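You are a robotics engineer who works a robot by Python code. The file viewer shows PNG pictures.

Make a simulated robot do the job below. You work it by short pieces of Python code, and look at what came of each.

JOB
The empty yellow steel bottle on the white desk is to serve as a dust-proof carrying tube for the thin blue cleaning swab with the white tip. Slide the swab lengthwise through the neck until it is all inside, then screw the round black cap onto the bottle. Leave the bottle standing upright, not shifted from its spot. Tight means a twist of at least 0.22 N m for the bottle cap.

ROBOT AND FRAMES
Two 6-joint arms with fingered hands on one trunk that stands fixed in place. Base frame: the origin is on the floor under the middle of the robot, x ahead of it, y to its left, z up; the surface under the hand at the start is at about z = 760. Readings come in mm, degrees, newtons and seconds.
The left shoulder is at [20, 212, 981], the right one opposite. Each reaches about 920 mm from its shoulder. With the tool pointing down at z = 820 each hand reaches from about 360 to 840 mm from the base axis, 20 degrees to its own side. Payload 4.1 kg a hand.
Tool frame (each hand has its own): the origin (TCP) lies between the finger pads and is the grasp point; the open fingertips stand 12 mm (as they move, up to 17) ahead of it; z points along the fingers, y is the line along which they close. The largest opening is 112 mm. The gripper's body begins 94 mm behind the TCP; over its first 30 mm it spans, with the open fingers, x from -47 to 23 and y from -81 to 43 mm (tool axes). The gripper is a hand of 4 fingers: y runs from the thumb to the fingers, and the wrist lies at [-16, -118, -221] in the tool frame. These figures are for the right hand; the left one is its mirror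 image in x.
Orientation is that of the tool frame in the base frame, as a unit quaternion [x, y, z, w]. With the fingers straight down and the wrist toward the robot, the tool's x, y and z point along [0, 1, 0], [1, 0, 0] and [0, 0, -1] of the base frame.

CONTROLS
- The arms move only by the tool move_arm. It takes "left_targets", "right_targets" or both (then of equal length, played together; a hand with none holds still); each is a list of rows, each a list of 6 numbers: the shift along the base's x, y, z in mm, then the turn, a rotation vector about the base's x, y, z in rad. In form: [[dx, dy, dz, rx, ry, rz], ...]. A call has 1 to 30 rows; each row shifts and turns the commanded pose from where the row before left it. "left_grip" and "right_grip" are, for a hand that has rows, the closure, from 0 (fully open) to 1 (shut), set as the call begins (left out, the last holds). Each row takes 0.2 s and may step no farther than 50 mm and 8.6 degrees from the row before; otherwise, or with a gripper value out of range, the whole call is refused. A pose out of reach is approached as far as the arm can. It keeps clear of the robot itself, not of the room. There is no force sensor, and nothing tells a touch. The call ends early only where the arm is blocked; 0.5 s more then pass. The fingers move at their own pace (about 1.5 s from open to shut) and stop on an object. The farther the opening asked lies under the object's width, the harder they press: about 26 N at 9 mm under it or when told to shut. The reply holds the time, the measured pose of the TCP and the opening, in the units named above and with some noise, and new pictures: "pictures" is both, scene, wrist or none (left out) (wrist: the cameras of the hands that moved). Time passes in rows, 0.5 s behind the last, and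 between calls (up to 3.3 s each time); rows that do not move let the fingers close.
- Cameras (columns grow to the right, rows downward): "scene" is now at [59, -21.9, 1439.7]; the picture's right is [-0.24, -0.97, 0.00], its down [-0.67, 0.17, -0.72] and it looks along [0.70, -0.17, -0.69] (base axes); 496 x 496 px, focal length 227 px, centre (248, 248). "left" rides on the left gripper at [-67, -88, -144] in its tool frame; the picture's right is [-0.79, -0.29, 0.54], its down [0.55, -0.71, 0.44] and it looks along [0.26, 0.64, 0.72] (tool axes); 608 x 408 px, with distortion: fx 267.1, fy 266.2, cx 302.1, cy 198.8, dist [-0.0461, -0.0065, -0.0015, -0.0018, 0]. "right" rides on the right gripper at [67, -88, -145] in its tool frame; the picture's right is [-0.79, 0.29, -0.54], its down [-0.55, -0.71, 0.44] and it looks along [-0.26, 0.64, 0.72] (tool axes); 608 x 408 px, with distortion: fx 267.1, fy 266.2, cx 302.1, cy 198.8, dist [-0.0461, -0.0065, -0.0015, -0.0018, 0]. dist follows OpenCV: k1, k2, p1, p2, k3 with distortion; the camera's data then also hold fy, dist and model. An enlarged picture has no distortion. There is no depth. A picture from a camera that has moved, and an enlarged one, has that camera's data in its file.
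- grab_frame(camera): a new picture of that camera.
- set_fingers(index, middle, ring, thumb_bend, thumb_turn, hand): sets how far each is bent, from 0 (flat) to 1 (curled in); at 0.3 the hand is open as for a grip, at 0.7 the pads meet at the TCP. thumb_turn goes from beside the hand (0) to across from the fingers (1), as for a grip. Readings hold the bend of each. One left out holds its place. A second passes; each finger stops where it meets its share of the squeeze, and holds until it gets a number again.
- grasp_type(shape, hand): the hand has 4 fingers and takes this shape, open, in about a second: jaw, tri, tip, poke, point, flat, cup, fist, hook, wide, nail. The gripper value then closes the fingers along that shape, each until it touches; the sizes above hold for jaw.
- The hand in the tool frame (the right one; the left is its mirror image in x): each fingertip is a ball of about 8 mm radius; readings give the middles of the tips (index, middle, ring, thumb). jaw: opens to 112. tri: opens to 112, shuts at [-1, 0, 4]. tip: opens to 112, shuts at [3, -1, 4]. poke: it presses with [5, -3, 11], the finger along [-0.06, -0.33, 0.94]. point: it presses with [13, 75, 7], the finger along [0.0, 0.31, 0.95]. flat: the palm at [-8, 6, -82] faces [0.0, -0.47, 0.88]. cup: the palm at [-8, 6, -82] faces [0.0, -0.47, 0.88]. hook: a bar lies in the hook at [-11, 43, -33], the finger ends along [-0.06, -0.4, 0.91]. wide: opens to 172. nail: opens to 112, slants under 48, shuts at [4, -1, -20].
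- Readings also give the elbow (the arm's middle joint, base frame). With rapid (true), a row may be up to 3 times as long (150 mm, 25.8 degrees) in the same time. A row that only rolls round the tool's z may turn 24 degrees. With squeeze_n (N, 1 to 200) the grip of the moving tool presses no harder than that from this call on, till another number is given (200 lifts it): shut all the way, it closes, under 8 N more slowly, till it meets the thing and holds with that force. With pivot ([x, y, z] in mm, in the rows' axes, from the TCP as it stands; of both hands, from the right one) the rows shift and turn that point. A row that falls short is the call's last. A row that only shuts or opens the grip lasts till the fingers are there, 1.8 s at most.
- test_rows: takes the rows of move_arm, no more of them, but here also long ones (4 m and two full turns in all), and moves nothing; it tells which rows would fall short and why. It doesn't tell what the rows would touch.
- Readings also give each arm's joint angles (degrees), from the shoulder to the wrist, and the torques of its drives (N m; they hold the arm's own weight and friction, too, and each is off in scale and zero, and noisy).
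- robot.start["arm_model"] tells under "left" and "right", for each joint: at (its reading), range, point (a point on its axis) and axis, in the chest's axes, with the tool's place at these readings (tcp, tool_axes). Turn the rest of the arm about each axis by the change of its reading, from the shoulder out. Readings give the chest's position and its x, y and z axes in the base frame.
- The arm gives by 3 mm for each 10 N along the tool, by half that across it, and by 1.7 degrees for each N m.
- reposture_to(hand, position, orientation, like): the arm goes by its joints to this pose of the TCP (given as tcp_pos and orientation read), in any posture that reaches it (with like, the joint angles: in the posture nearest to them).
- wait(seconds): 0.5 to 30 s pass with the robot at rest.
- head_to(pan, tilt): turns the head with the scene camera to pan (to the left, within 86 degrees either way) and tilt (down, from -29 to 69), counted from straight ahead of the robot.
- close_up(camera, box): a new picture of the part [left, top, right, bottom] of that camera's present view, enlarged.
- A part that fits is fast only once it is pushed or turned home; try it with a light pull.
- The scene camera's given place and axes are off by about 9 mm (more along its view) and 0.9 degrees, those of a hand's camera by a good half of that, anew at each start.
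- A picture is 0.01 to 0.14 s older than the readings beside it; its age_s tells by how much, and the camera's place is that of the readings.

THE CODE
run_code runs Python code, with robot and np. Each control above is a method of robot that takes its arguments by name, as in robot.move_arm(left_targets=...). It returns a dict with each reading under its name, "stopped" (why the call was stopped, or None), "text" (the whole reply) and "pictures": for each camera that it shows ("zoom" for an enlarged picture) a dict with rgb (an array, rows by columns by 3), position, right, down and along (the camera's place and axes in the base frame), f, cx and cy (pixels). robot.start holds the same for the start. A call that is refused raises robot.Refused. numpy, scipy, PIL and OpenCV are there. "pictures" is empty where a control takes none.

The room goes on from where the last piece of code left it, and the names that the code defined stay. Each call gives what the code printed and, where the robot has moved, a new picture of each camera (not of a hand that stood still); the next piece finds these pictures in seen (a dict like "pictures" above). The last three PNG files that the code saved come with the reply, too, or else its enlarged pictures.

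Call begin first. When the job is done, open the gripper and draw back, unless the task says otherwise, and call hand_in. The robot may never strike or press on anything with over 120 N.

Request:
begin()

```text
The code runs in /workdir/runs/start0.
time: 0.0
left_tcp_pos: [380.9, 93.3, 1223.1]
left_orientation: [0.765, 0.644, 0.0, 0.0]
left_grip_width: 111.6
left_shape: jaw
left_bend: [0.3, 0.3, 0.3, 0.3, 0.97]
left_fingertips: [[-11.8, 63.3, 3.7], [11.1, 64.9, 3.6], [33.9, 63.5, 0.1], [0.3, -63.9, 1.6]]
left_joint angles: [-52.1, 2.3, 0.0, 95.3, -37.6, 71.0, 44.6]
left_joint torques: [-2.51, -3.36, 0.11, -6.08, -1.52, -0.66, -0.03]
left_elbow: [51.3, 298.8, 1343.2]
right_tcp_pos: [395.9, -242.6, 1232.0]
right_orientation: [0.765, 0.644, -0.001, 0.0]
right_grip_width: 111.4
right_shape: jaw
right_bend: [0.3, 0.3, 0.3, 0.3, 0.97]
right_fingertips: [[12.2, 62.8, 3.4], [-11.4, 64.1, 4.0], [-34.3, 63.7, 0.0], [-0.2, -64.2, 2.2]]
right_joint angles: [-37.3, -4.6, 0.0, 94.5, -42.4, 75.7, 45.8]
right_joint torques: [-1.97, -2.61, -0.78, -6.43, -1.42, -0.72, 0.15]
right_elbow: [24.7, -336.2, 1332.7]
chest position: [-2.1, 0.0, 979.8]
chest axes: [[1.0, 0.0, 0.0], [0.0, 1.0, 0.0], [0.0, 0.0, 1.0]]
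head pan, tilt: [-13.8, 43.7]
at 0 s; pictures: scene, right, left
```

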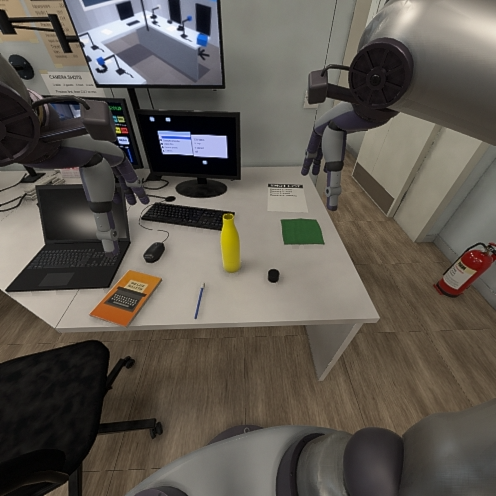

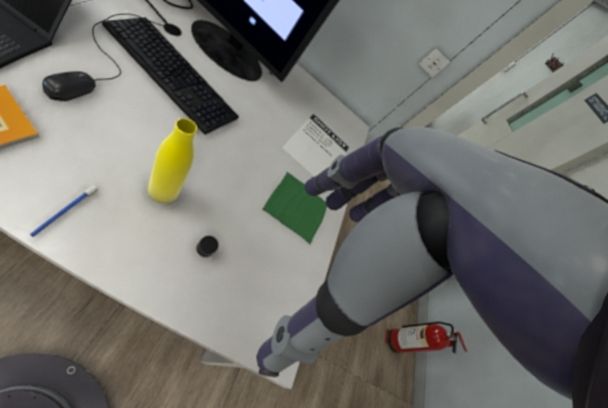

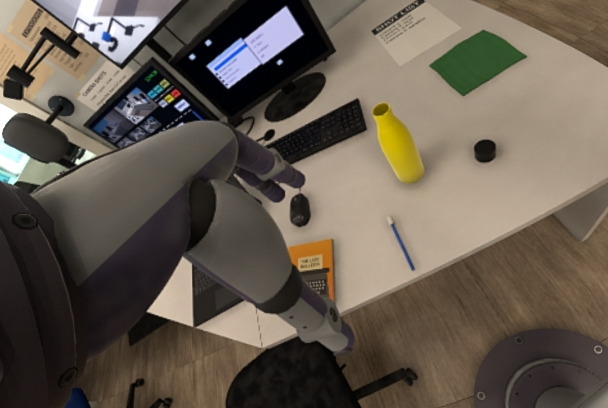

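```python
import json
print(robot.start.keys())
print(json.dumps(robot.start['arm_model'], indent=0, default=str)[:3000].replace('\n',' '))
for k,p in robot.start['pictures'].items():
    print(k,{a:(b if a!='rgb' else b.shape) for a,b in p.items()})
z1=robot.close_up(camera='scene',box=[180,200,300,330])
print({a:(b if a!='rgb' else b.shape) for a,b in z1['pictures']['zoom'].items()})
z2=robot.close_up(camera='right',box=[20,100,240,280])
z3=robot.close_up(camera='left',box=[350,90,520,280])
print(z3.keys())
```

```text
dict_keys(['stopped', 'text', 'time', 'left_tcp_pos', 'left_orientation', 'left_grip_width', 'left_shape', 'left_bend', 'left_fingertips', 'left_joint angles', 'left_joint torques', 'left_elbow', 'right_tcp_pos', 'right_orientation', 'right_grip_width', 'right_shape', 'right_bend', 'right_fingertips', 'right_joint angles', 'right_joint torques', 'right_elbow', 'chest position', 'chest axes', 'head pan, tilt', 'pictures', 'arm_model'])
{ "left": { "at": [ -52.05, 2.29, 0.0, 95.26, -37.61, 70.99, 44.64 ], "range": [ [ -129.0, 129.0 ], [ -84.0, 118.0 ], [ 0.0, 0.0 ], [ 2.0, 147.0 ], [ -164.0, 164.0 ], [ -115.0, 115.0 ], [ -172.0, 172.0 ] ], "point": [ [ 20.0, 156.6, -151.4 ], [ 20.0, 211.9, 0.0 ], [ 22.7, 246.9, 106.0 ], [ 51.5, 301.1, 361.8 ], [ 109.2, 239.8, 410.0 ], [ 267.8, 128.9, 464.1 ], [ 309.3, 121.8, 408.2 ] ], "axis": [ [ 0.0, 0.3429, 0.9394 ], [ 0.7886, 0.5777, -0.2109 ], [ 0.0, 0.0, 0.0 ], [ 0.7886, 0.5777, -0.2109 ], [ -0.6097, 0.7794, -0.1447 ], [ 0.6739, 0.6057, 0.423 ], [ -0.5931, 0.1022, 0.7986 ] ], "slides": [ false, false, false, false, false, false, false ], "tcp": [ 381.4, 92.6, 242.7 ], "tool_axes": [ [ 0.17, 0.9855, 0.0001 ], [ 0.9855, -0.1699, 0.0 ], [ 0.0, 0.0001, -1.0 ] ] }, "right": { "at": [ -37.28, -4.64, 0.0, 94.53, -42.4, 75.73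, 45.84 ], "range": [ [ -129.0, 129.0 ], [ -84.0, 118.0 ], [ 0.0, 0.0 ], [ 2.0, 147.0 ], [ -164.0, 164.0 ], [ -115.0, 115.0 ], [ -172.0, 172.0 ] ], "point": [ [ 20.0, -156.6, -151.4 ], [ 20.0, -211.9, 0.0 ], [ 12.8, -255.2, 102.7 ], [ 24.9, -336.7, 352.5 ], [ 96.3, -298.1, 405.5 ], [ 276.2, -238.6, 472.5 ], [ 317.7, -245.8, 416.6 ] ], "axis": [ [ 0.0, 0.3429, -0.9394 ], [ -0.6057, 0.7475, 0.2728 ], [ 0.0, 0.0, 0.0 ], [ -0.6057, 0.7475, 0.2728 ], [ 0.7957, 0.5683, 0.2095 ], [ -0.4463, 0.7839, -0.4317 ], [ 0.593, -0.1022, -0.7987 ] ], "slides": [ false, false, false, false, false, false, false ], "tcp": [ 395.4, -242.4, 251.1 ], "tool_axes": [ [ 0.1699, 0.9855, 0.0001 ], [ 0.9855, -0.1699, -0.0001 ], [ -0.0001, 0.0001, -1.0 ] ] } }
scene {'position': array([  59. ,  -21.9, 1439.7]), 'right': array([-0.239, -0.971,  0.   ]), 'down': array([-0.6708,  0.1651, -0.723 ]), 'along': array([ 0.7021, -0.1728, -0.6908]), 'f': 226.6, 'cx': 248.0, 'cy': 248.0, 'age_s': 0.044, 'rgb': (496, 496, 3)}
right {'position': array([ 319.3, -161. , 1375.3]), 'right': array([ 0.1471, -0.8297,  0.5384]), 'down': array([-0.7936, -0.424 , -0.4365]), 'along': array([ 0.5904, -0.3631, -0.7209]), 'f': 267.1, 'cx': 302.1, 'cy': 198.8, 'fy': 266.2, 'dist': array([-0.0461, -0.0065, -0.0015, -0.0018,  0.    ]), 'model': 'radial', 'age_s': 0.047, 'rgb': (408, 608, 3)}
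left {'position': array([ 283.7,   41.3, 1367.7]), 'right': array([-0.4176, -0.7312, -0.5393]), 'down': array([-0.6053,  0.6665, -0.4352]), 'along': array([ 0.6776,  0.1447, -0.721 ]), 'f': 267.1, 'cx': 302.1, 'cy': 198.8, 'fy': 266.2, 'dist': array([-0.0461, -0.0065, -0.0015, -0.0018,  0.    ]), 'model': 'radial', 'age_s': 0.031, 'rgb': (408, 608, 3)}
{'position': array([  59. ,  -21.9, 1439.7]), 'right': array([-0.239, -0.971,  0.   ]), 'down': array([-0.6708,  0.1651, -0.723 ]), 'along': array([ 0.7021, -0.1728, -0.6908]), 'f': 864.7, 'cx': 278.5, 'cy': 183.1, 'age_s': 0.044, 'rgb': (496, 496, 3)}
dict_keys(['stopped', 'text', '2.04 times; it has an f, cx and cy of its own', 'pictures'])
at 0 s; pictures: 002_zoom.png, 003_zoom.png, 004_zoom.png
```

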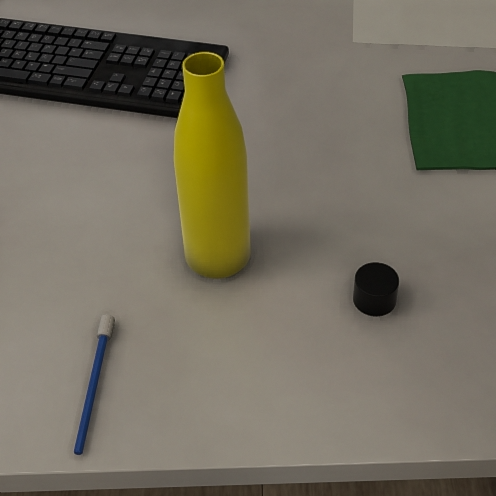

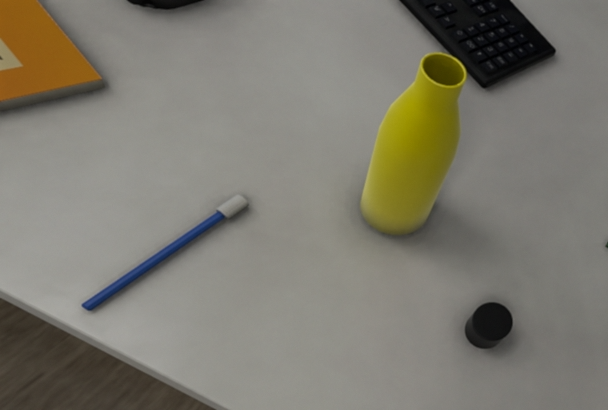

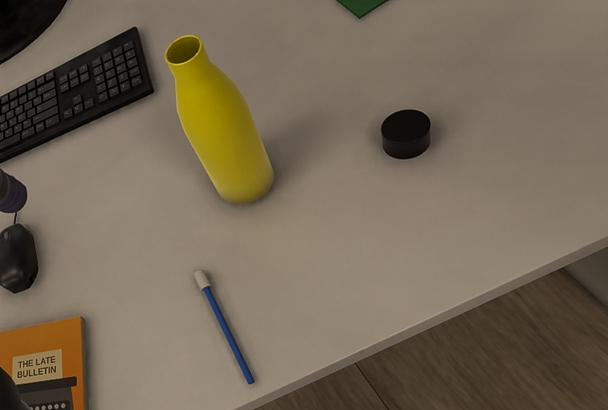

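```python
import cv2
from PIL import Image
from scipy.spatial.transform import Rotation as Rot
np.set_printoptions(precision=2,suppress=True,linewidth=150)
def ray(p,u,v):
    if 'dist' in p:
        K=np.array([[p['f'],0,p['cx']],[0,p['fy'],p['cy']],[0,0,1]])
        x,y=cv2.undistortPoints(np.array([[[u,v]]],float),K,np.array(p['dist'],float))[0,0]
    else:
        x=(u-p['cx'])/p['f'];y=(v-p['cy'])/p['f']
    d=p['along']+x*p['right']+y*p['down']
    return np.array(p['position'],float),d/np.linalg.norm(d)
def proj(p,X):
    d=np.array(X,float)-p['position']
    c=np.array([d@p['right'],d@p['down'],d@p['along']]).T
    if 'dist' in p:
        K=np.array([[p['f'],0,p['cx']],[0,p['fy'],p['cy']],[0,0,1]])
        r=cv2.projectPoints(c.reshape(-1,3),np.zeros(3),np.zeros(3),K,np.array(p['dist'],float))[0][:,0]
        return r[0] if c.ndim==1 else r
    return np.array([p['cx']+p['f']*c[...,0]/c[...,2],p['cy']+p['f']*c[...,1]/c[...,2]]).T
def tri(obs):
    A=np.zeros((3,3));b=np.zeros(3);rs=[ray(*o) for o in obs]
    for o,d in rs:
        M=np.eye(3)-np.outer(d,d);A+=M;b+=M@o
    X=np.linalg.solve(A,b)
    return X,np.array([np.linalg.norm(np.cross(X-o,d)) for o,d in rs])
def onz(p,u,v,z):
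    o,d=ray(p,u,v);return o+d*(z-o[2])/d[2]
S,Rr,L=[z['pictures']['zoom'] for z in (z1,z2,z3)]
pts={'mouth':[(203,64),(442.5,69.5),(183.5,50)],'captop':[(377,277),(492,321),(406,125)],'swabtip':[(108,317),(245,200),(199,272)],'swabend':[(78.5,452),(85,307),(251.5,381)],'junction':[(104.5,335),(221,212.5),(205.5,288)]}
for k,v in pts.items():
    print(k,*tri([(p,*uv) for p,uv in zip((S,Rr,L),v)]), tri([(p,*uv) for p,uv in zip((Rr,L),v[1:])]))
for p,uv in zip((S,Rr,L),[(217,255),(395,208),(245,180)]): print(onz(p,*uv,760))
print([ (q['f']) for q in (S,Rr,L)])
```

```text
mouth [ 654.01 -105.67 1005.22] [3.68 5.12 1.74] (array([ 656.58, -107.5 , 1000.74]), array([3.2, 3.2]))
captop [ 561.87 -244.73  795.35] [1.27 6.56 5.32] (array([ 563.78, -246.72,  789.77]), array([5.87, 5.87]))
swabtip [600.5   11.1  765.46] [4.15 6.98 6.05] (array([598.96,   8.66, 768.19]), array([6.16, 6.16]))
swabend [467.17  51.21 761.38] [3.64 6.7  8.18] (array([464.74,  47.49, 772.99]), array([6.99, 6.99]))
junction [578.2   18.02 768.42] [2.43 6.04 5.88] (array([576.69,  16.35, 771.89]), array([5.8, 5.8]))
[ 659.41 -103.37  760.  ]
[ 652.04 -109.38  760.  ]
[ 665.41 -108.93  760.  ]
[864.7, 560.3, 545.8]
at 0 s; pictures: none, as the robot has not moved
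```

```python
from scipy.optimize import least_squares
AM=robot.start['arm_model'];CH=np.array(robot.start['chest position'])
def fk(h,q,full=False):
    m=AM[h];R=np.eye(3);t=np.zeros(3);P=[]
    for i in range(7):
        p=np.array(m['point'][i]);P.append(R@p+t+CH)
        a=np.array(m['axis'][i])
        if np.linalg.norm(a)<.5: continue
        Ri=Rot.from_rotvec(a/np.linalg.norm(a)*np.radians(q[i]-m['at'][i])).as_matrix()
        t=R@(p-Ri@p)+t;R=R@Ri
    pos=R@np.array(m['tcp'])+t+CH
    Rt=R@Rot.from_matrix(np.array(m['tool_axes']).T).as_matrix()
    return (pos,Rt,np.array(P)) if full else (pos,Rt)
IDX=[0,1,3,4,5,6]
def ik(h,pos,R,q0):
    rg=np.array(AM[h]['range'])[IDX]
    def f(x):
        q=np.zeros(7);q[IDX]=x;p,r=fk(h,q)
        return np.r_[p-pos,200*Rot.from_matrix(r@R.T).as_rotvec()]
    s=least_squares(f,np.clip(np.array(q0,float)[IDX],rg[:,0]+.1,rg[:,1]-.1),bounds=(rg[:,0],rg[:,1]),max_nfev=60)
    q=np.zeros(7);q[IDX]=s.x
    return q,np.linalg.norm(s.fun)
def ikall(h,pos,R,n=25):
    rg=np.array(AM[h]['range']);out=[];rs=np.random.RandomState(0)
    for k in range(n):
        q,e=ik(h,pos,R,rs.uniform(rg[:,0],rg[:,1]))
        if e<1 and not any(np.abs(q-o).max()<2 for o in out): out.append(q)
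    return out
def Rdown(yaw):  # tool y heading = yaw, z down
    a=np.radians(yaw);y=np.array([np.cos(a),np.sin(a),0]);z=np.array([0,0,-1.]);return np.c_[np.cross(y,z),y,z]
def Rside(a,h='left',pitch=0):
    a=np.radians(a);z=np.array([np.cos(a),np.sin(a),0]);x=np.array([0,0,-1. if h=='left' else 1.]);return np.c_[x,np.cross(z,x),z]
ST=dict(robot.start)
def upd(r):
    for k,v in r.items():
        if k not in('pictures','text'): ST[k]=v
    if r.get('stopped'): print('STOPPED',r['stopped'])
    return r
def pose(h): return np.array(ST[h+'_tcp_pos'],float),Rot.from_quat(ST[h+'_orientation']).as_matrix()
def show(h,q):
    p,R,P=fk(h,q,True);print('  q',q.round(0),'elbow',P[3].round(0),'wrist',P[5].round(0))
for nm,h,p,R in [('pick','left',[490,43,770],Rdown(-107)),('ins','left',[657,-106,1100],Rside(-55)),('ins2','left',[657,-106,1100],Rside(-80)),('hold','left',[657,-106,860],Rside(-55)),('hold','left',[657,-106,860],Rside(-80)),('cap','right',[562,-245,780],Rdown(0)),('cap','right',[562,-245,780],Rdown(60)),('scr','right',[657,-106,1010],Rdown(0)),('scr','right',[657,-106,1010],Rdown(90)),('scr','right',[657,-106,1010],Rdown(-60))]:
    print(nm)
    for q in ikall(h,np.array(p,float),R,14): show(h,q)
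```

```text
pick
  q [ -13.   54.    0.   83.   22.   52. -108.] elbow [ 333.  208. 1181.] wrist [540. 151. 991.]
  q [  -0.   53.    0.   94. -158.  -45.   58.] elbow [ 338.  277. 1162.] wrist [540. 151. 991.]
ins
  q [-36.  44.   0.  97.  25. -48.  55.] elbow [ 251.  138. 1263.] wrist [ 433.    8. 1084.]
ins2
  q [-13.  45.   0.  82. 125.  34. -63.] elbow [ 300.  232. 1224.] wrist [ 502.   92. 1083.]
  q [-23.  44.   0.  99. -26. -42.  91.] elbow [ 279.  189. 1247.] wrist [ 502.   91. 1084.]
hold
  q [-27.  73.   0.  98.  11. -75.  69.] elbow [ 343.   80. 1108.] wrist [433.   8. 844.]
hold
  q [ -3.  72.   0.  81. 133.  56. -84.] elbow [ 382.  224. 1064.] wrist [502.  92. 843.]
  q [-14.  70.   0.  98. -29. -66.  81.] elbow [ 369.  160. 1097.] wrist [502.  91. 844.]
cap
  q [   6.   39.    0.  100.   95.  -12. -113.] elbow [ 279. -329. 1220.] wrist [ 444. -262. 1001.]
  q [  13.   38.    0.  119. -156.   19.  135.] elbow [ 268. -359. 1215.] wrist [ 444. -262. 1001.]
cap
  q [  8.  45.   0.  84.  25.  37. -89.] elbow [ 303. -331. 1190.] wrist [ 517. -356. 1001.]
  q [  20.   43.    0.   99. -143.  -30.   66.] elbow [ 283. -386. 1178.] wrist [ 517. -356. 1001.]
scr
  q [-23.  39.   0.  80. -48.  41.  47.] elbow [ 259. -210. 1266.] wrist [ 539. -122. 1231.]
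  q [ -13.   41.    0.   61.  148.  -48. -159.] elbow [ 281. -246. 1243.] wrist [ 539. -123. 1231.]
scr
scr
  q [-29.  58.   0.  50. -55.  86.  97.] elbow [ 309. -117. 1194.] wrist [ 584.  -12. 1231.]
  q [ -23.   63.    0.   18.  124.  -96. -109.] elbow [ 339. -133. 1154.] wrist [ 584.  -12. 1231.]
at 0 s; pictures: none, as the robot has not moved
```

```python
CMD={h:pose(h) for h in('left','right')}
def rows_to(h,p,R,step=30,ang=6,n=None,frm=None):
    p0,R0=frm or CMD[h];d=np.array(p,float)-p0;rv=Rot.from_matrix(R@R0.T).as_rotvec()
    n=n or max(1,int(np.ceil(max(np.linalg.norm(d)/step,np.degrees(np.linalg.norm(rv))/ang))))
    return [list(np.r_[d/n,rv/n])]*n
def apply(h,rows):
    p,R=CMD[h]
    for r in rows: p=p+np.array(r[:3]);R=Rot.from_rotvec(r[3:]).as_matrix()@R
    CMD[h]=(p,R)
def status(h):
    p,R=pose(h);cp,cR=CMD[h]
    print(h,'t',ST['time'],'p',p,'err',p-cp,'rot',np.degrees(Rot.from_matrix(R@cR.T).as_rotvec()),'w',ST[h+'_grip_width'],'q',np.array(ST[h+'_joint angles']).round(0))
def play(h,rows,grip=None,quiet=False,**kw):
    for i in range(0,len(rows),30):
        a={h+'_targets':[[float(x) for x in r] for r in rows[i:i+30]]}
        if grip is not None: a[h+'_grip']=float(grip)
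        r=upd(robot.move_arm(**a,**kw));apply(h,rows[i:i+30])
        if r['stopped']: print(r['text']);status(h);raise RuntimeError('stopped')
    if not quiet: status(h)
    return r
def go(h,p=None,R=None,step=30,ang=6,**kw):
    p=CMD[h][0] if p is None else p;R=CMD[h][1] if R is None else R
    return play(h,rows_to(h,p,R,step,ang),**kw)
def sim(h,rows,every=3):
    p,R=CMD[h];q=np.array(ST[h+'_joint angles'])
    for i,r in enumerate(rows):
        p=p+np.array(r[:3]);R=Rot.from_rotvec(r[3:]).as_matrix()@R
        q,e=ik(h,p,R,q)
        if i%every==0 or i==len(rows)-1 or e>1: print(i,p.round(0),'e%.1f'%e,end='');show(h,q)
rl=rows_to('left',[490,70,1000],Rdown(-107));sim('left',rl)
print(robot.test_rows(left_targets=[[float(x) for x in r] for r in rl])['text'])
rr=rows_to('right',[540,-270,1000],Rdown(45));sim('right',rr)
print(robot.test_rows(right_targets=[[float(x) for x in r] for r in rr])['text'])
```

```text
0 [ 387.   92. 1210.] e0.0  q [-49.   2.   0.  97. -35.  66.  37.] elbow [  51.  303. 1341.] wrist [ 278.  139. 1431.]
3 [ 407.   88. 1171.] e0.0  q [-41.   3.   0.  98. -22.  55.  12.] elbow [  62.  302. 1340.] wrist [ 316.  165. 1392.]
6 [ 426.   84. 1131.] e0.0  q [-34.   8.   0.  95.  -6.  53. -18.] elbow [  92.  291. 1338.] wrist [ 362.  185. 1353.]
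9 [ 445.   80. 1092.] e0.0  q [-27.  15.   0.  89.   8.  57. -46.] elbow [ 137.  275. 1329.] wrist [ 414.  195. 1313.]
12 [ 464.   75. 1052.] e0.0  q [-22.  24.   0.  81.  16.  66. -68.] elbow [ 190.  258. 1309.] wrist [ 469.  195. 1274.]
15 [ 484.   71. 1013.] e0.0  q [-19.  34.   0.  71.  18.  76. -85.] elbow [ 243.  237. 1277.] wrist [ 523.  184. 1235.]
16 [ 490.   70. 1000.] e0.0  q [-19.  38.   0.  67.  18.  80. -90.] elbow [ 260.  228. 1264.] wrist [ 540.  178. 1221.]
every row is in reach
left fingertips at the last pose, as now bent (base frame): [[460.0, 12.0, 997.0], [482.0, 4.0, 997.0], [504.0, -2.0, 1001.0], [509.0, 130.0, 999.0]]
0 [ 410. -245. 1209.] e0.0  q [-32.  -4.   0.  97. -39.  68.  39.] elbow [  26. -335. 1333.] wrist [ 292. -253. 1430.]
3 [ 454. -254. 1139.] e0.0  q [-19.  -0.   0. 100. -26.  51.  12.] elbow [  52. -329. 1333.] wrist [ 342. -294. 1361.]
6 [ 497. -262. 1070.] e0.0  q [ -8.   9.   0.  95.  -7.  44. -23.] elbow [ 112. -323. 1324.] wrist [ 401. -333. 1291.]
9 [ 540. -270. 1000.] e0.0  q [ -0.  22.   0.  84.  10.  49. -54.] elbow [ 191. -325. 1291.] wrist [ 468. -365. 1221.]
every row is in reach
right fingertips at the last pose, as now bent (base frame): [[575.0, -216.0, 996.0], [592.0, -232.0, 996.0], [609.0, -248.0, 1000.0], [494.0, -315.0, 998.0]]
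at 0 s; pictures: scene
```

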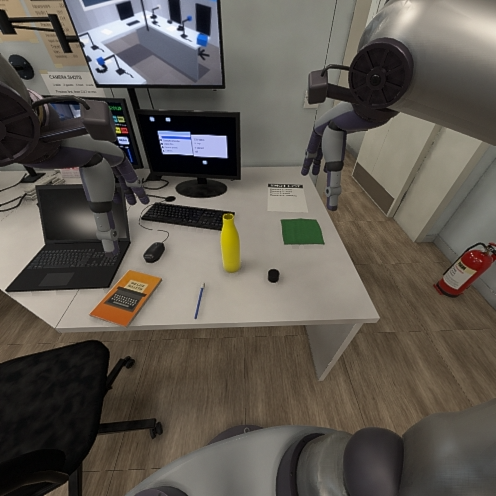

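```python
play('left',rl)
r=upd(robot.grasp_type(shape='nail',hand='left'));print(r['text'])
play('right',rr)
PICS={}
def snap(name,cam,box=None):
    r=robot.close_up(camera=cam,box=[int(b) for b in box]) if box is not None else robot.grab_frame(camera=cam)
    p=r['pictures']['zoom' if box is not None else cam];p=dict(p);p['cam']=cam
    if cam!='scene': p['pose']=pose(cam)
    PICS[name]=p;return p
def zoom_at(name,cam,X,half,save=False):
    p=robot.grab_frame(camera=cam)['pictures'][cam]
    u,v=proj(p,X);H,W=p['rgb'].shape[:2];hw=half*W/H
    u=np.clip(u,hw,W-hw);v=np.clip(v,half,H-half)
    z=snap(name,cam,[u-hw,v-half,u+hw,v+half])
    if save: Image.fromarray(z['rgb']).save(name+'.png')
    return z
```

```text
left t 3.9 p [490.8  69.1 998.4] err [ 0.8 -0.9 -1.6] rot [-0.23  0.03 -0.02] w 111.6 q [-19.  38.   0.  68.  18.  80. -91.]
time: 4.8
left_tcp_pos: [490.4, 69.4, 998.8]
left_orientation: [0.989, -0.147, 0.0, 0.002]
left_grip_width: 108.1
left_shape: nail
left_bend: [0.31, 0.9, 0.89, 0.3, 0.97]
left_fingertips: [[-12.5, 62.2, 4.0], [10.8, -13.7, -33.3], [27.0, -17.5, -36.1], [0.3, -63.9, 1.6]]
left_joint angles: [-18.7, 37.6, 0.0, 68.0, 18.5, 79.8, -90.6]
left_joint torques: [-5.99, -16.79, 0.09, -5.54, 0.2, 0.15, -0.03]
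left_elbow: [263.1, 224.0, 1264.6]
right_tcp_pos: [396.0, -242.7, 1232.0]
right_orientation: [0.765, 0.644, -0.001, 0.0]
right_grip_width: 111.4
right_shape: jaw
right_bend: [0.3, 0.3, 0.3, 0.3, 0.97]
right_fingertips: [[12.2, 62.8, 3.4], [-11.4, 64.1, 4.0], [-34.3, 63.7, 0.0], [-0.2, -64.2, 2.2]]
right_joint angles: [-37.3, -4.6, 0.0, 94.5, -42.4, 75.7, 45.8]
right_joint torques: [-1.89, -2.65, -0.93, -6.34, -1.38, -0.71, 0.11]
right_elbow: [24.7, -336.2, 1332.7]
chest position: [-2.1, 0.0, 979.8]
chest axes: [[1.0, 0.0, 0.0], [0.0, 1.0, 0.0], [0.0, 0.0, 1.0]]
head pan, tilt: [-13.8, 43.7]
right t 7.3 p [ 538.2 -270.2  999.8] err [-1.8 -0.2 -0.2] rot [0.15 0.06 0.08] w 111.6 q [  0.  21.   0.  85.  10.  49. -55.]
at 7 s; pictures: scene, right, left
```

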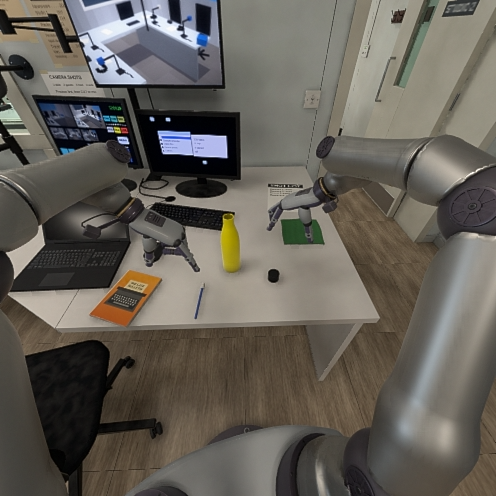

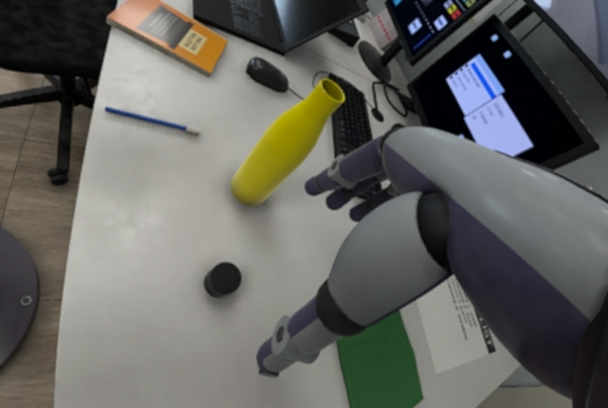

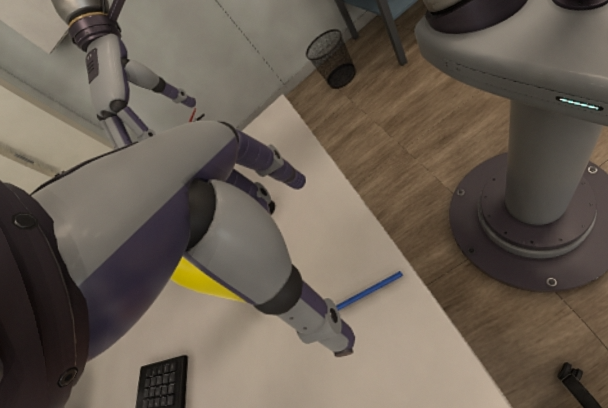

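```python
for k,p,c,s in(('S0',S,'scene',None),('R0',Rr,'right',robot.start),('L0',L,'left',robot.start)):
    p=dict(p);p['cam']=c
    if s: p['pose']=(np.array(s[c+'_tcp_pos']),Rot.from_quat(s[c+'_orientation']).as_matrix())
    PICS[k]=p
a=zoom_at('R1swab','right',[533,30,765],45,True)
a=zoom_at('R1mouth','right',[657,-106,1003],36,True)
a=zoom_at('R1cap','right',[562,-245,780],36,True)
a=zoom_at('L1swab','left',[490,44,765],45)
```

```text
at 7 s; pictures: R1swab.png, R1mouth.png, R1cap.png
```

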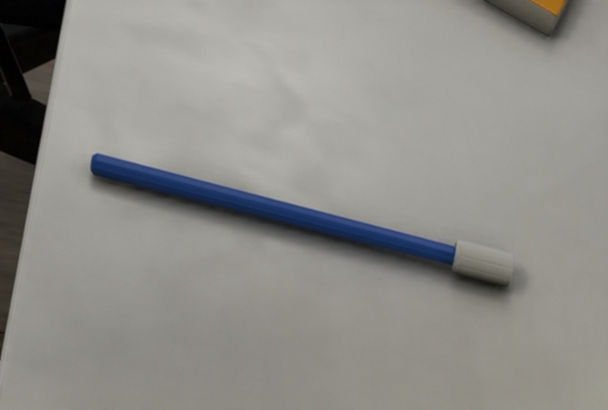

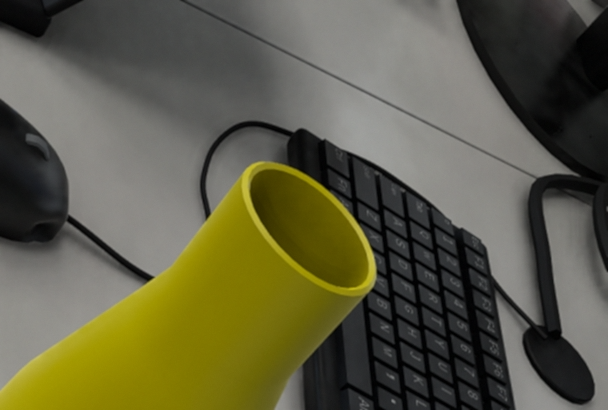

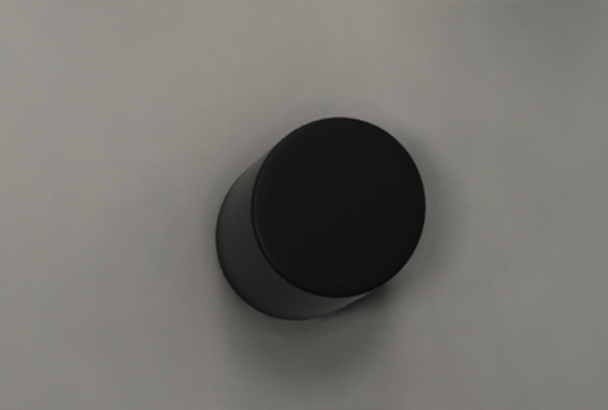

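```python
def montage(names,fn,cols=2):
    ims=[PICS[n]['rgb'] for n in names];H=max(i.shape[0] for i in ims);W=max(i.shape[1] for i in ims)
    rows=(len(ims)+cols-1)//cols;M=np.zeros((rows*H,cols*W,3),np.uint8)
    for k,i in enumerate(ims): M[k//cols*H:k//cols*H+i.shape[0],k%cols*W:k%cols*W+i.shape[1]]=i
    Image.fromarray(M).save(fn)
go('right',[500,-250,1080],Rdown(-20));upd(robot.wait(seconds=0.5))
zoom_at('R2swab','right',[533,30,765],55);zoom_at('R2mouth','right',[657,-106,1003],36);zoom_at('R2cap','right',[562,-245,780],36);snap('R2','right')
go('left',[530,90,930],Rdown(-60));upd(robot.wait(seconds=0.5))
zoom_at('L2swab','left',[533,30,765],70);zoom_at('L2mouth','left',[657,-106,1003],36);zoom_at('L2cap','left',[562,-245,780],36);snap('L2','left')
montage(['R2swab','R2mouth','R2cap','L1swab'],'m1.png');montage(['L2swab','L2mouth','L2cap','L2'],'m2.png')
```

```text
right t 9.9 p [ 498.6 -249.3 1079.8] err [-1.4  0.7 -0.2] rot [ 0.32 -0.06 -0.11] w 111.6 q [-20.   8.   0. 111. -56.  49.  68.]
left t 12.4 p [530.9  86.2 930.1] err [ 0.9 -3.8  0.1] rot [-0.36  0.02  0.13] w 108.1 q [-16.  31.   0.  94.  13.  35. -57.]
at 13 s; pictures: scene, right, left, m1.png, m2.png
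```

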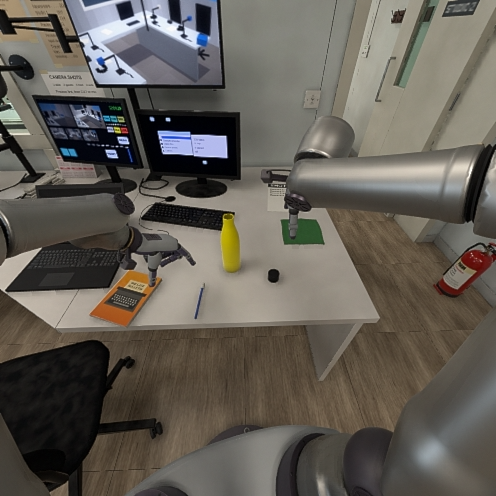

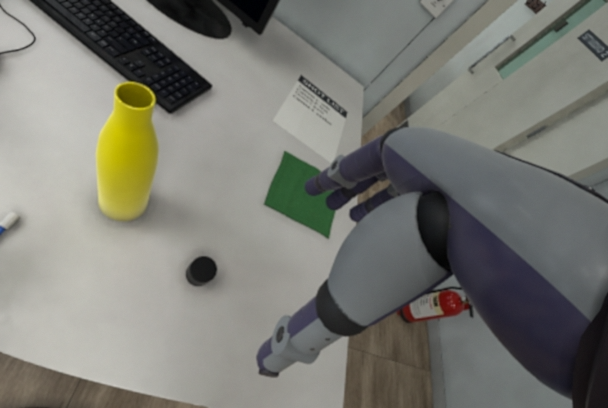

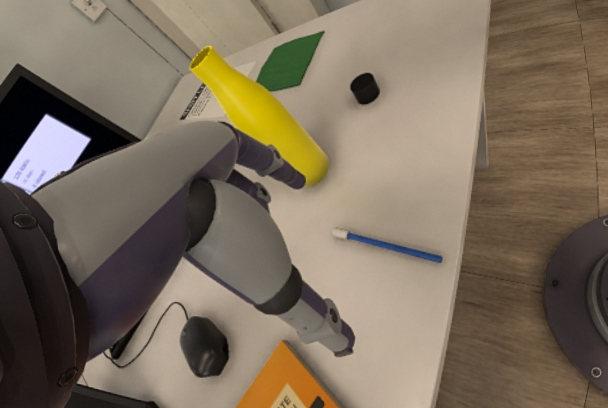

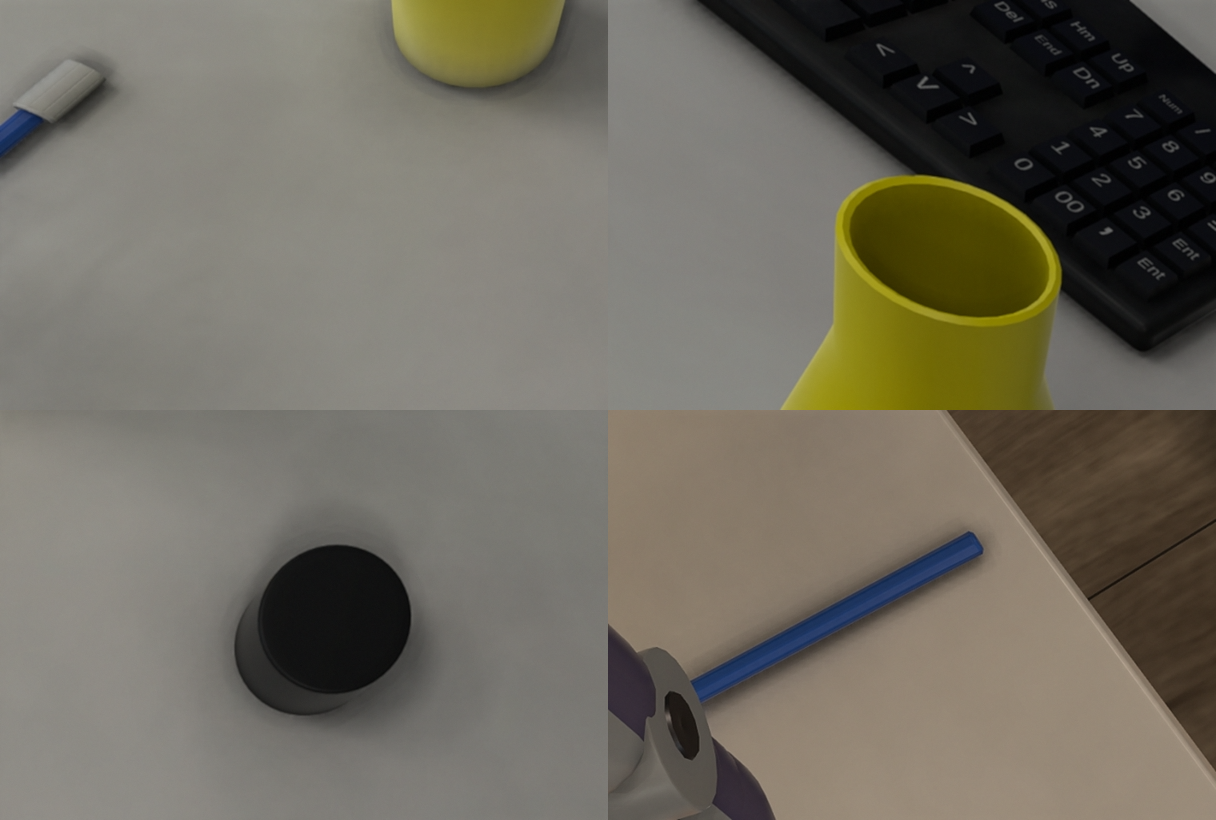

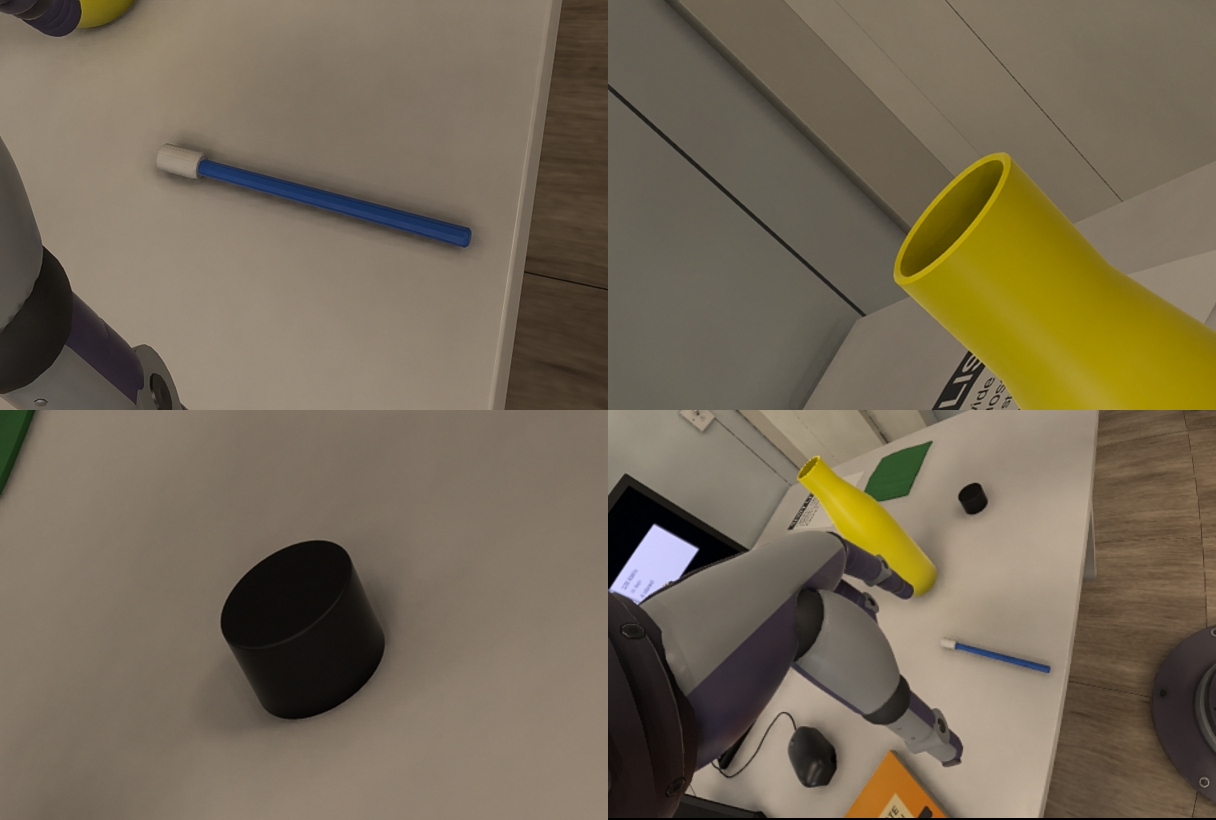

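```python
status('left');status('right')
OBS={'mouth':[('S0',203,64),('R0',442.5,69.5),('L0',183.5,50),('R1mouth',309,229),('R2mouth',340.5,251),('L2mouth',345,218)],
'captop':[('S0',377,277),('R0',492,321),('L0',406,125),('R1cap',339,207),('R2cap',334.5,209.5),('L2cap',286.5,184.5)],
'end':[('S0',78.5,451),('R0',86,307),('L0',251.5,381),('R1swab',95,164),('L1swab',368,132),('L2swab',467,237.5)],
'junc':[('S0',104.5,335),('R0',221,212.5),('L0',205.5,288),('R1swab',455,255),('R2swab',33,114),('L2swab',202,167.5)],
'tip':[('S0',108,318),('R0',244,200),('L0',199,273),('R1swab',512,270),('R2swab',90,70),('L2swab',160,157)]}
CAL={c:np.zeros(6) for c in('scene','left','right')}
def corr(p,cal=None):
    c=(cal or CAL)[p['cam']];B=np.c_[p['right'],p['down'],p['along']]
    B2=B@Rot.from_rotvec(np.radians(c[3:])).as_matrix();q=dict(p)
    q['position']=p['position']+B@c[:3];q['right'],q['down'],q['along']=B2.T
    return q
def bundle(OBS,sig=0.7):
    names=list(OBS);X0=np.concatenate([tri([(PICS[n],u,v) for n,u,v in OBS[k]])[0] for k in names])
    def f(x,pr=False):
        cal={c:x[6*i:6*i+6] for i,c in enumerate(('scene','left','right'))};r=[]
        for j,k in enumerate(names):
            X=x[18+3*j:21+3*j]
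            for n,u,v in OBS[k]:
                p=corr(PICS[n],cal);d=(X-p['position'])@p['along']
                e=(proj(p,X)-[u,v])*d/p['f'];r+=list(e/np.hypot(sig,d/p['f']*.7))
                if pr: print(k,n,e)
        r+=list(x[:3]/6)+list(x[3:6]/.6)
        for o in(6,12): r+=list(x[o:o+3]/3.5)+list(x[o+3:o+6]/.4)
        return np.array(r)
    s=least_squares(f,np.r_[np.zeros(18),X0]);f(s.x,True)
    sd=np.sqrt(np.diag(np.linalg.inv(s.jac.T@s.jac)))
    for i,c in enumerate(('scene','left','right')): CAL[c]=s.x[6*i:6*i+6];print(c,CAL[c],sd[6*i:6*i+6])
    P={k:s.x[18+3*j:21+3*j] for j,k in enumerate(names)}
    for j,k in enumerate(names): print(k,P[k],sd[18+3*j:21+3*j])
    return P
PT=bundle(OBS)
```

```text
left t 12.9 p [530.9  86.1 930.3] err [ 0.9 -3.9  0.3] rot [-0.27 -0.31 -0.09] w 108.1 q [-16.  31.   0.  94.  13.  35. -57.]
right t 12.9 p [ 498.6 -249.5 1079.6] err [-1.4  0.5 -0.4] rot [ 0.25  0.04 -0.04] w 111.6 q [-20.   8.   0. 111. -56.  49.  68.]
mouth S0 [-0.36  0.01]
mouth R0 [1.32 0.54]
mouth L0 [-1.26  0.15]
mouth R1mouth [-0.42 -0.07]
mouth R2mouth [-0.19  0.49]
mouth L2mouth [-0.32 -0.2 ]
captop S0 [-0.11  0.87]
captop R0 [ 1.22 -0.32]
captop L0 [-0.03  0.65]
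captop R1cap [ 0.12 -0.45]
captop R2cap [ 0.15 -0.23]
captop L2cap [ 0.33 -0.21]
end S0 [ 0.62 -0.24]
end R0 [0.64 0.08]
end L0 [0.18 0.74]
end R1swab [-0.61 -0.5 ]
end L1swab [0.01 1.02]
end L2swab [-0.06 -0.43]
junc S0 [-0.65  0.58]
junc R0 [1.16 0.63]
junc L0 [ 0.41 -0.47]
junc R1swab [-0.29  0.31]
junc R2swab [-0.7  -0.25]
junc L2swab [-0.64 -0.11]
tip S0 [ 0.48 -1.12]
tip R0 [ 0.06 -0.96]
tip L0 [-0.28 -1.13]
tip R1swab [-0.19  1.16]
tip R2swab [-0.98 -0.59]
tip L2swab [1.49 0.01]
scene [-0.57  3.19  5.99 -0.23  0.16  0.38] [3.99 4.57 2.98 0.32 0.28 0.2 ]
left [ 1.32  4.24 -9.1  -0.44 -0.02 -0.02] [1.75 1.67 1.91 0.16 0.13 0.13]
right [-8.3  -1.74 -2.48  0.04  0.48  0.19] [1.57 1.43 1.88 0.13 0.11 0.14]
mouth [ 654.2  -104.61  999.67] [1.01 0.69 2.41]
captop [ 561.22 -244.81  785.9 ] [0.65 0.58 2.64]
end [464.01  53.15 759.06] [0.65 0.66 2.74]
junc [577.34  20.28 761.03] [0.79 0.69 2.68]
tip [598.84  13.61 760.53] [0.82 0.7  2.69]
at 13 s; pictures: none, as the robot has not moved
```

```python
def tips(h):
    p,R=pose(h);return np.array(ST[h+'_fingertips'])@R.T+p
def overlay(name,fn=None,balls=(),pts=(),lines=(),gain=1.0):
    p=corr(PICS[name]);im=np.clip(PICS[name]['rgb']*gain,0,255).astype(np.uint8).copy()
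    for X,r in balls:
        u,v=proj(p,X);d=(X-p['position'])@p['along'];cv2.circle(im,(int(u*16),int(v*16)),int(16*r*p['f']/d),(255,0,0),1,cv2.LINE_AA,4)
    for X in pts:
        u,v=proj(p,X);cv2.drawMarker(im,(int(round(u)),int(round(v))),(0,255,0),cv2.MARKER_CROSS,9,1)
    for l in lines:
        cv2.polylines(im,[(proj(p,l)*16).astype(np.int32)],False,(0,255,255),1,cv2.LINE_AA,4)
    PICS[name+'_o']={'rgb':im}
    if fn: Image.fromarray(im).save(fn)
    return name+'_o'
def circ(c,r,R=np.eye(3)):
    t=np.linspace(0,2*np.pi,60);return np.array(c)+np.c_[r*np.cos(t),r*np.sin(t),0*t]@R.T
ns=[]
for h in('right','left'):
    T=tips(h)
    for i in(0,3):
        n=f'{h}tip{i}';zoom_at(n,h,T[i],40);ns.append(overlay(n,balls=[(t,8) for t in T],gain=1.5))
montage(ns,'m1.png')
```

```text
at 13 s; pictures: m1.png
```

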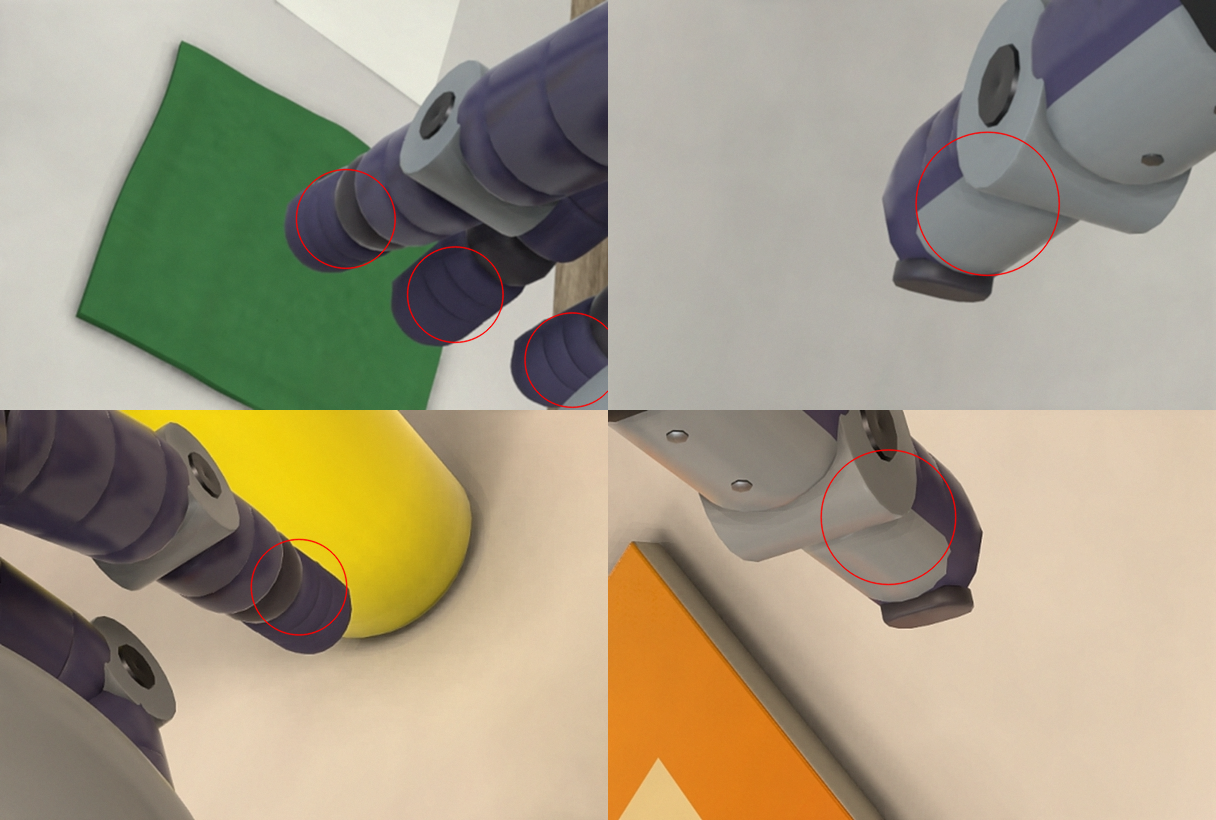

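```python
d=PT['tip']-PT['end'];d[2]=0;Ls=np.linalg.norm(d);d/=Ls;hd=np.degrees(np.arctan2(d[1],d[0]));print(Ls,hd)
Rp=Rdown(hd-90);print(Rp)
G=PT['end']+d*32
go('left',[G[0],G[1],860],Rp)
for g in(0.6,0.7,0.8):
    play('left',[[0]*6],grip=g,quiet=True);print(g,ST['left_grip_width'],ST['left_fingertips'],ST['left_bend'])
status('left')
```

```text
140.50269983645512 -16.345074272114786
[[ 0.96 -0.28  0.  ]
 [-0.28 -0.96  0.  ]
 [ 0.    0.   -1.  ]]
left t 14.9 p [492.5  43.  859.9] err [-2.22 -1.15 -0.1 ] rot [ 0.1  -0.13 -0.21] w 108.1 q [ -16.   46.    0.   81.   20.   60. -100.]
0.6 44.4 [[-8.6, 28.6, -19.6], [10.5, -16.0, -36.3], [27.0, -21.5, -46.9], [-1.2, -30.0, -16.1]] [0.66, 0.91, 0.94, 0.42, 1.0]
0.7 33.3 [[-8.3, 23.9, -20.1], [11.4, -15.1, -34.7], [26.8, -20.7, -44.7], [-0.9, -25.0, -19.4]] [0.71, 0.91, 0.94, 0.5, 1.0]
0.8 23.2 [[-8.2, 18.4, -20.0], [11.0, -15.3, -34.9], [27.5, -21.9, -45.1], [-0.7, -20.4, -20.6]] [0.73, 0.91, 0.94, 0.5, 1.0]
left t 18.7 p [492.7  43.1 860. ] err [-2.02 -1.05  0.  ] rot [ 0.11 -0.02  0.02] w 23.2 q [ -16.   46.    0.   81.   21.   60. -100.]
at 19 s; pictures: scene, left
```

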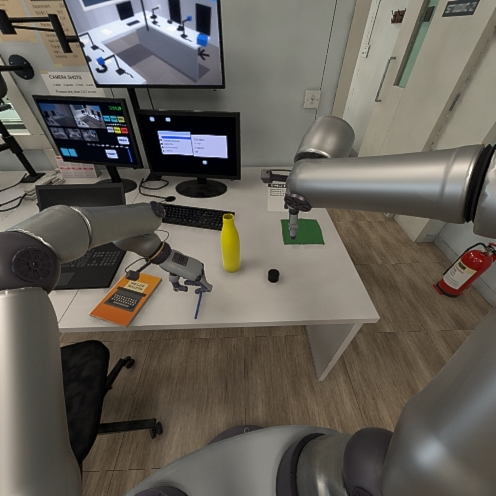

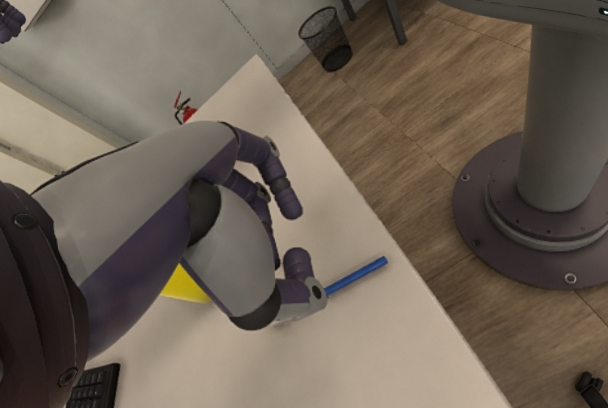

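```python
for g in(0.93,1.0):
    play('left',[[0]*6],grip=g,quiet=True,squeeze_n=5);print(g,ST['left_grip_width'],ST['left_fingertips'],ST['left_bend'])
    if g<1: zoom_at('Lp1','left',tips('left')[[0,3]].mean(0),70)
zoom_at('Lp2','left',tips('left')[[0,3]].mean(0),70)
play('left',[[0]*6],grip=0.84,quiet=True);print(ST['left_grip_width'],ST['left_fingertips'])
go('right',[520,-250,1000],Rdown(60))
zoom_at('R3','right',tips('left')[[0,3]].mean(0)-[0,0,40],80)
montage([overlay('Lp1',gain=1.5),overlay('Lp2',gain=1.5),overlay('R3',balls=[(t,8) for t in tips('left')],gain=1.3)],'m1.png')
```

```text
0.93 8.0 [[-7.8, 8.5, -20.0], [10.6, -15.5, -36.0], [26.7, -21.4, -45.7], [-1.7, -13.1, -20.6]] [0.77, 0.91, 0.94, 0.5, 1.0]
1.0 0.0 [[-6.7, 4.3, -19.0], [11.3, -15.0, -35.3], [26.9, -21.2, -44.9], [0.0, -7.8, -19.4]] [0.79, 0.91, 0.94, 1.0, 1.0]
17.5 [[-7.9, 16.4, -18.5], [11.3, -16.3, -35.2], [26.9, -21.2, -44.9], [-1.1, -17.0, -20.4]]
right t 25.2 p [ 518.6 -249.8 1001.7] err [-1.4  0.2  1.7] rot [-0.11  0.03 -0.02] w 111.6 q [ -1.  22.   0.  82.  14.  58. -68.]
at 25 s; pictures: scene, right, left, m1.png
```

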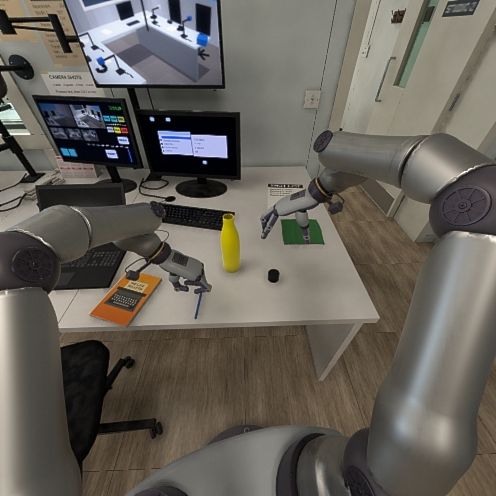

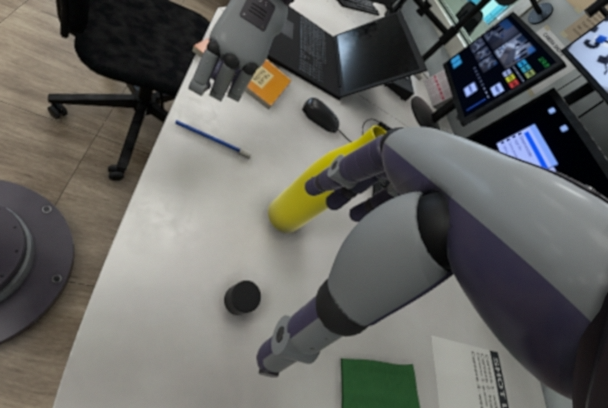

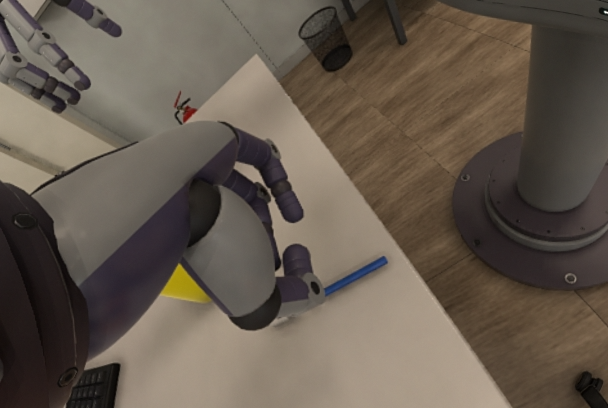

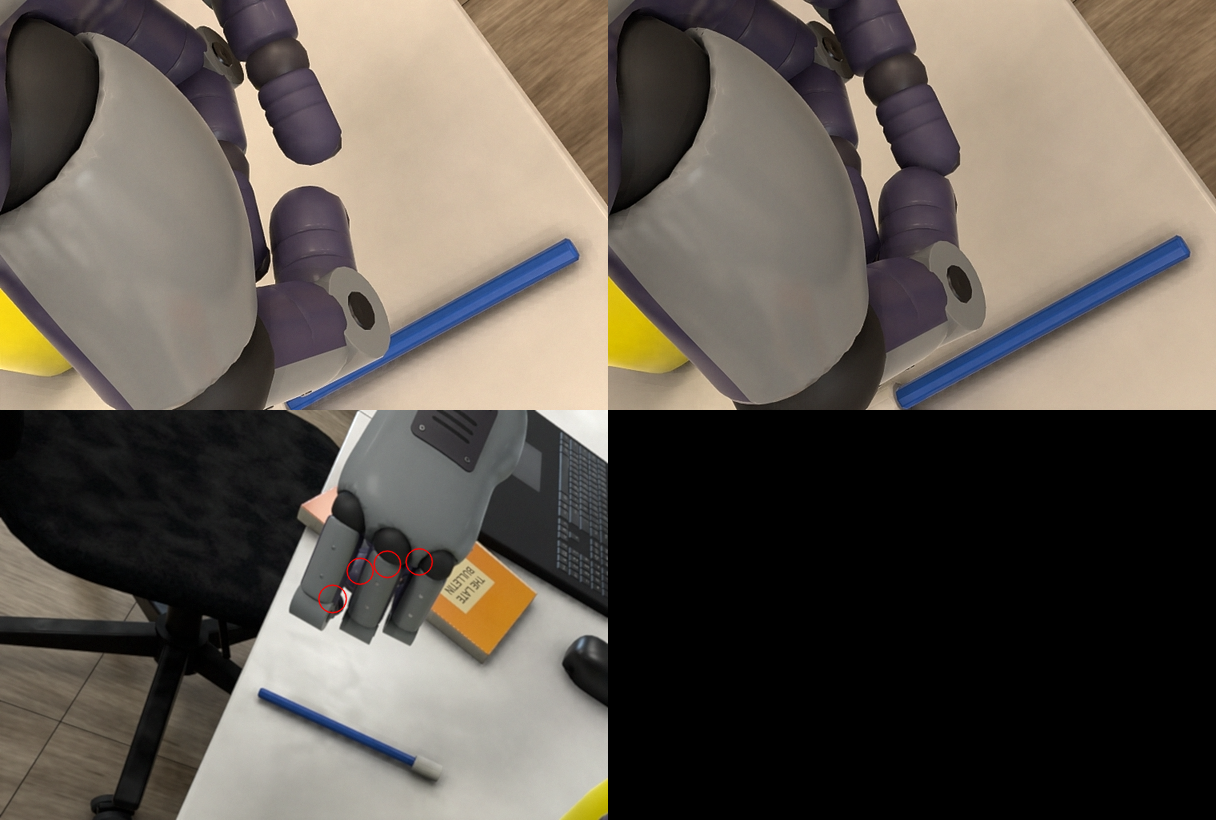

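```python
G=PT['end']+d*40
mid=np.array([-4.5,-0.8,-20])
tp=np.array([G[0],G[1],0])-Rp@mid;tp[2]=775
play('left',[[0]*6],grip=0.83,quiet=True)
go('left',tp,step=20)
def fix(h,p,tol=0.6,n=3,axes=(1,1,1)):
    for i in range(n):
        e=(np.array(p)-pose(h)[0])*axes
        if np.linalg.norm(e)<tol: break
        go(h,CMD[h][0]+e,quiet=True)
    status(h)
fix('left',tp)
print(ST['left_grip_width'],tips('left'),ST['left_joint torques'])
def chk():
    m=tips('left')[[0,3]].mean(0)
    zoom_at('a','left',m,80);zoom_at('b','right',m,40);zoom_at('c','scene',m,42)
    ln=[np.array([PT['end'],PT['tip']])+[0,0,3]]
    montage([overlay(n,balls=[(t,8) for t in tips('left')[[0,3]]],lines=ln,gain=1.4) for n in 'abc'],'m1.png')
chk()
```

```text
left t 27.0 p [507.8  39.6 775.6] err [ 1.31 -0.26  0.6 ] rot [0.13 0.1  0.02] w 19.2 q [ -13.   56.    0.   79.   22.   54. -106.]
left t 28.4 p [507.1  40.1 774.4] err [ 2.65 -1.95  0.7 ] rot [ 0.11 -0.02  0.02] w 19.2 q [ -13.   55.    0.   80.   22.   53. -106.]
19.2 [[494.27  25.79 792.67]
 [522.52  52.5  809.63]
 [538.86  52.8  819.33]
 [511.61  57.6  795.44]] [-6.87, -19.88, 0.09, -4.42, 0.31, 0.3, -0.08]
at 28 s; pictures: scene, left, m1.png
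```

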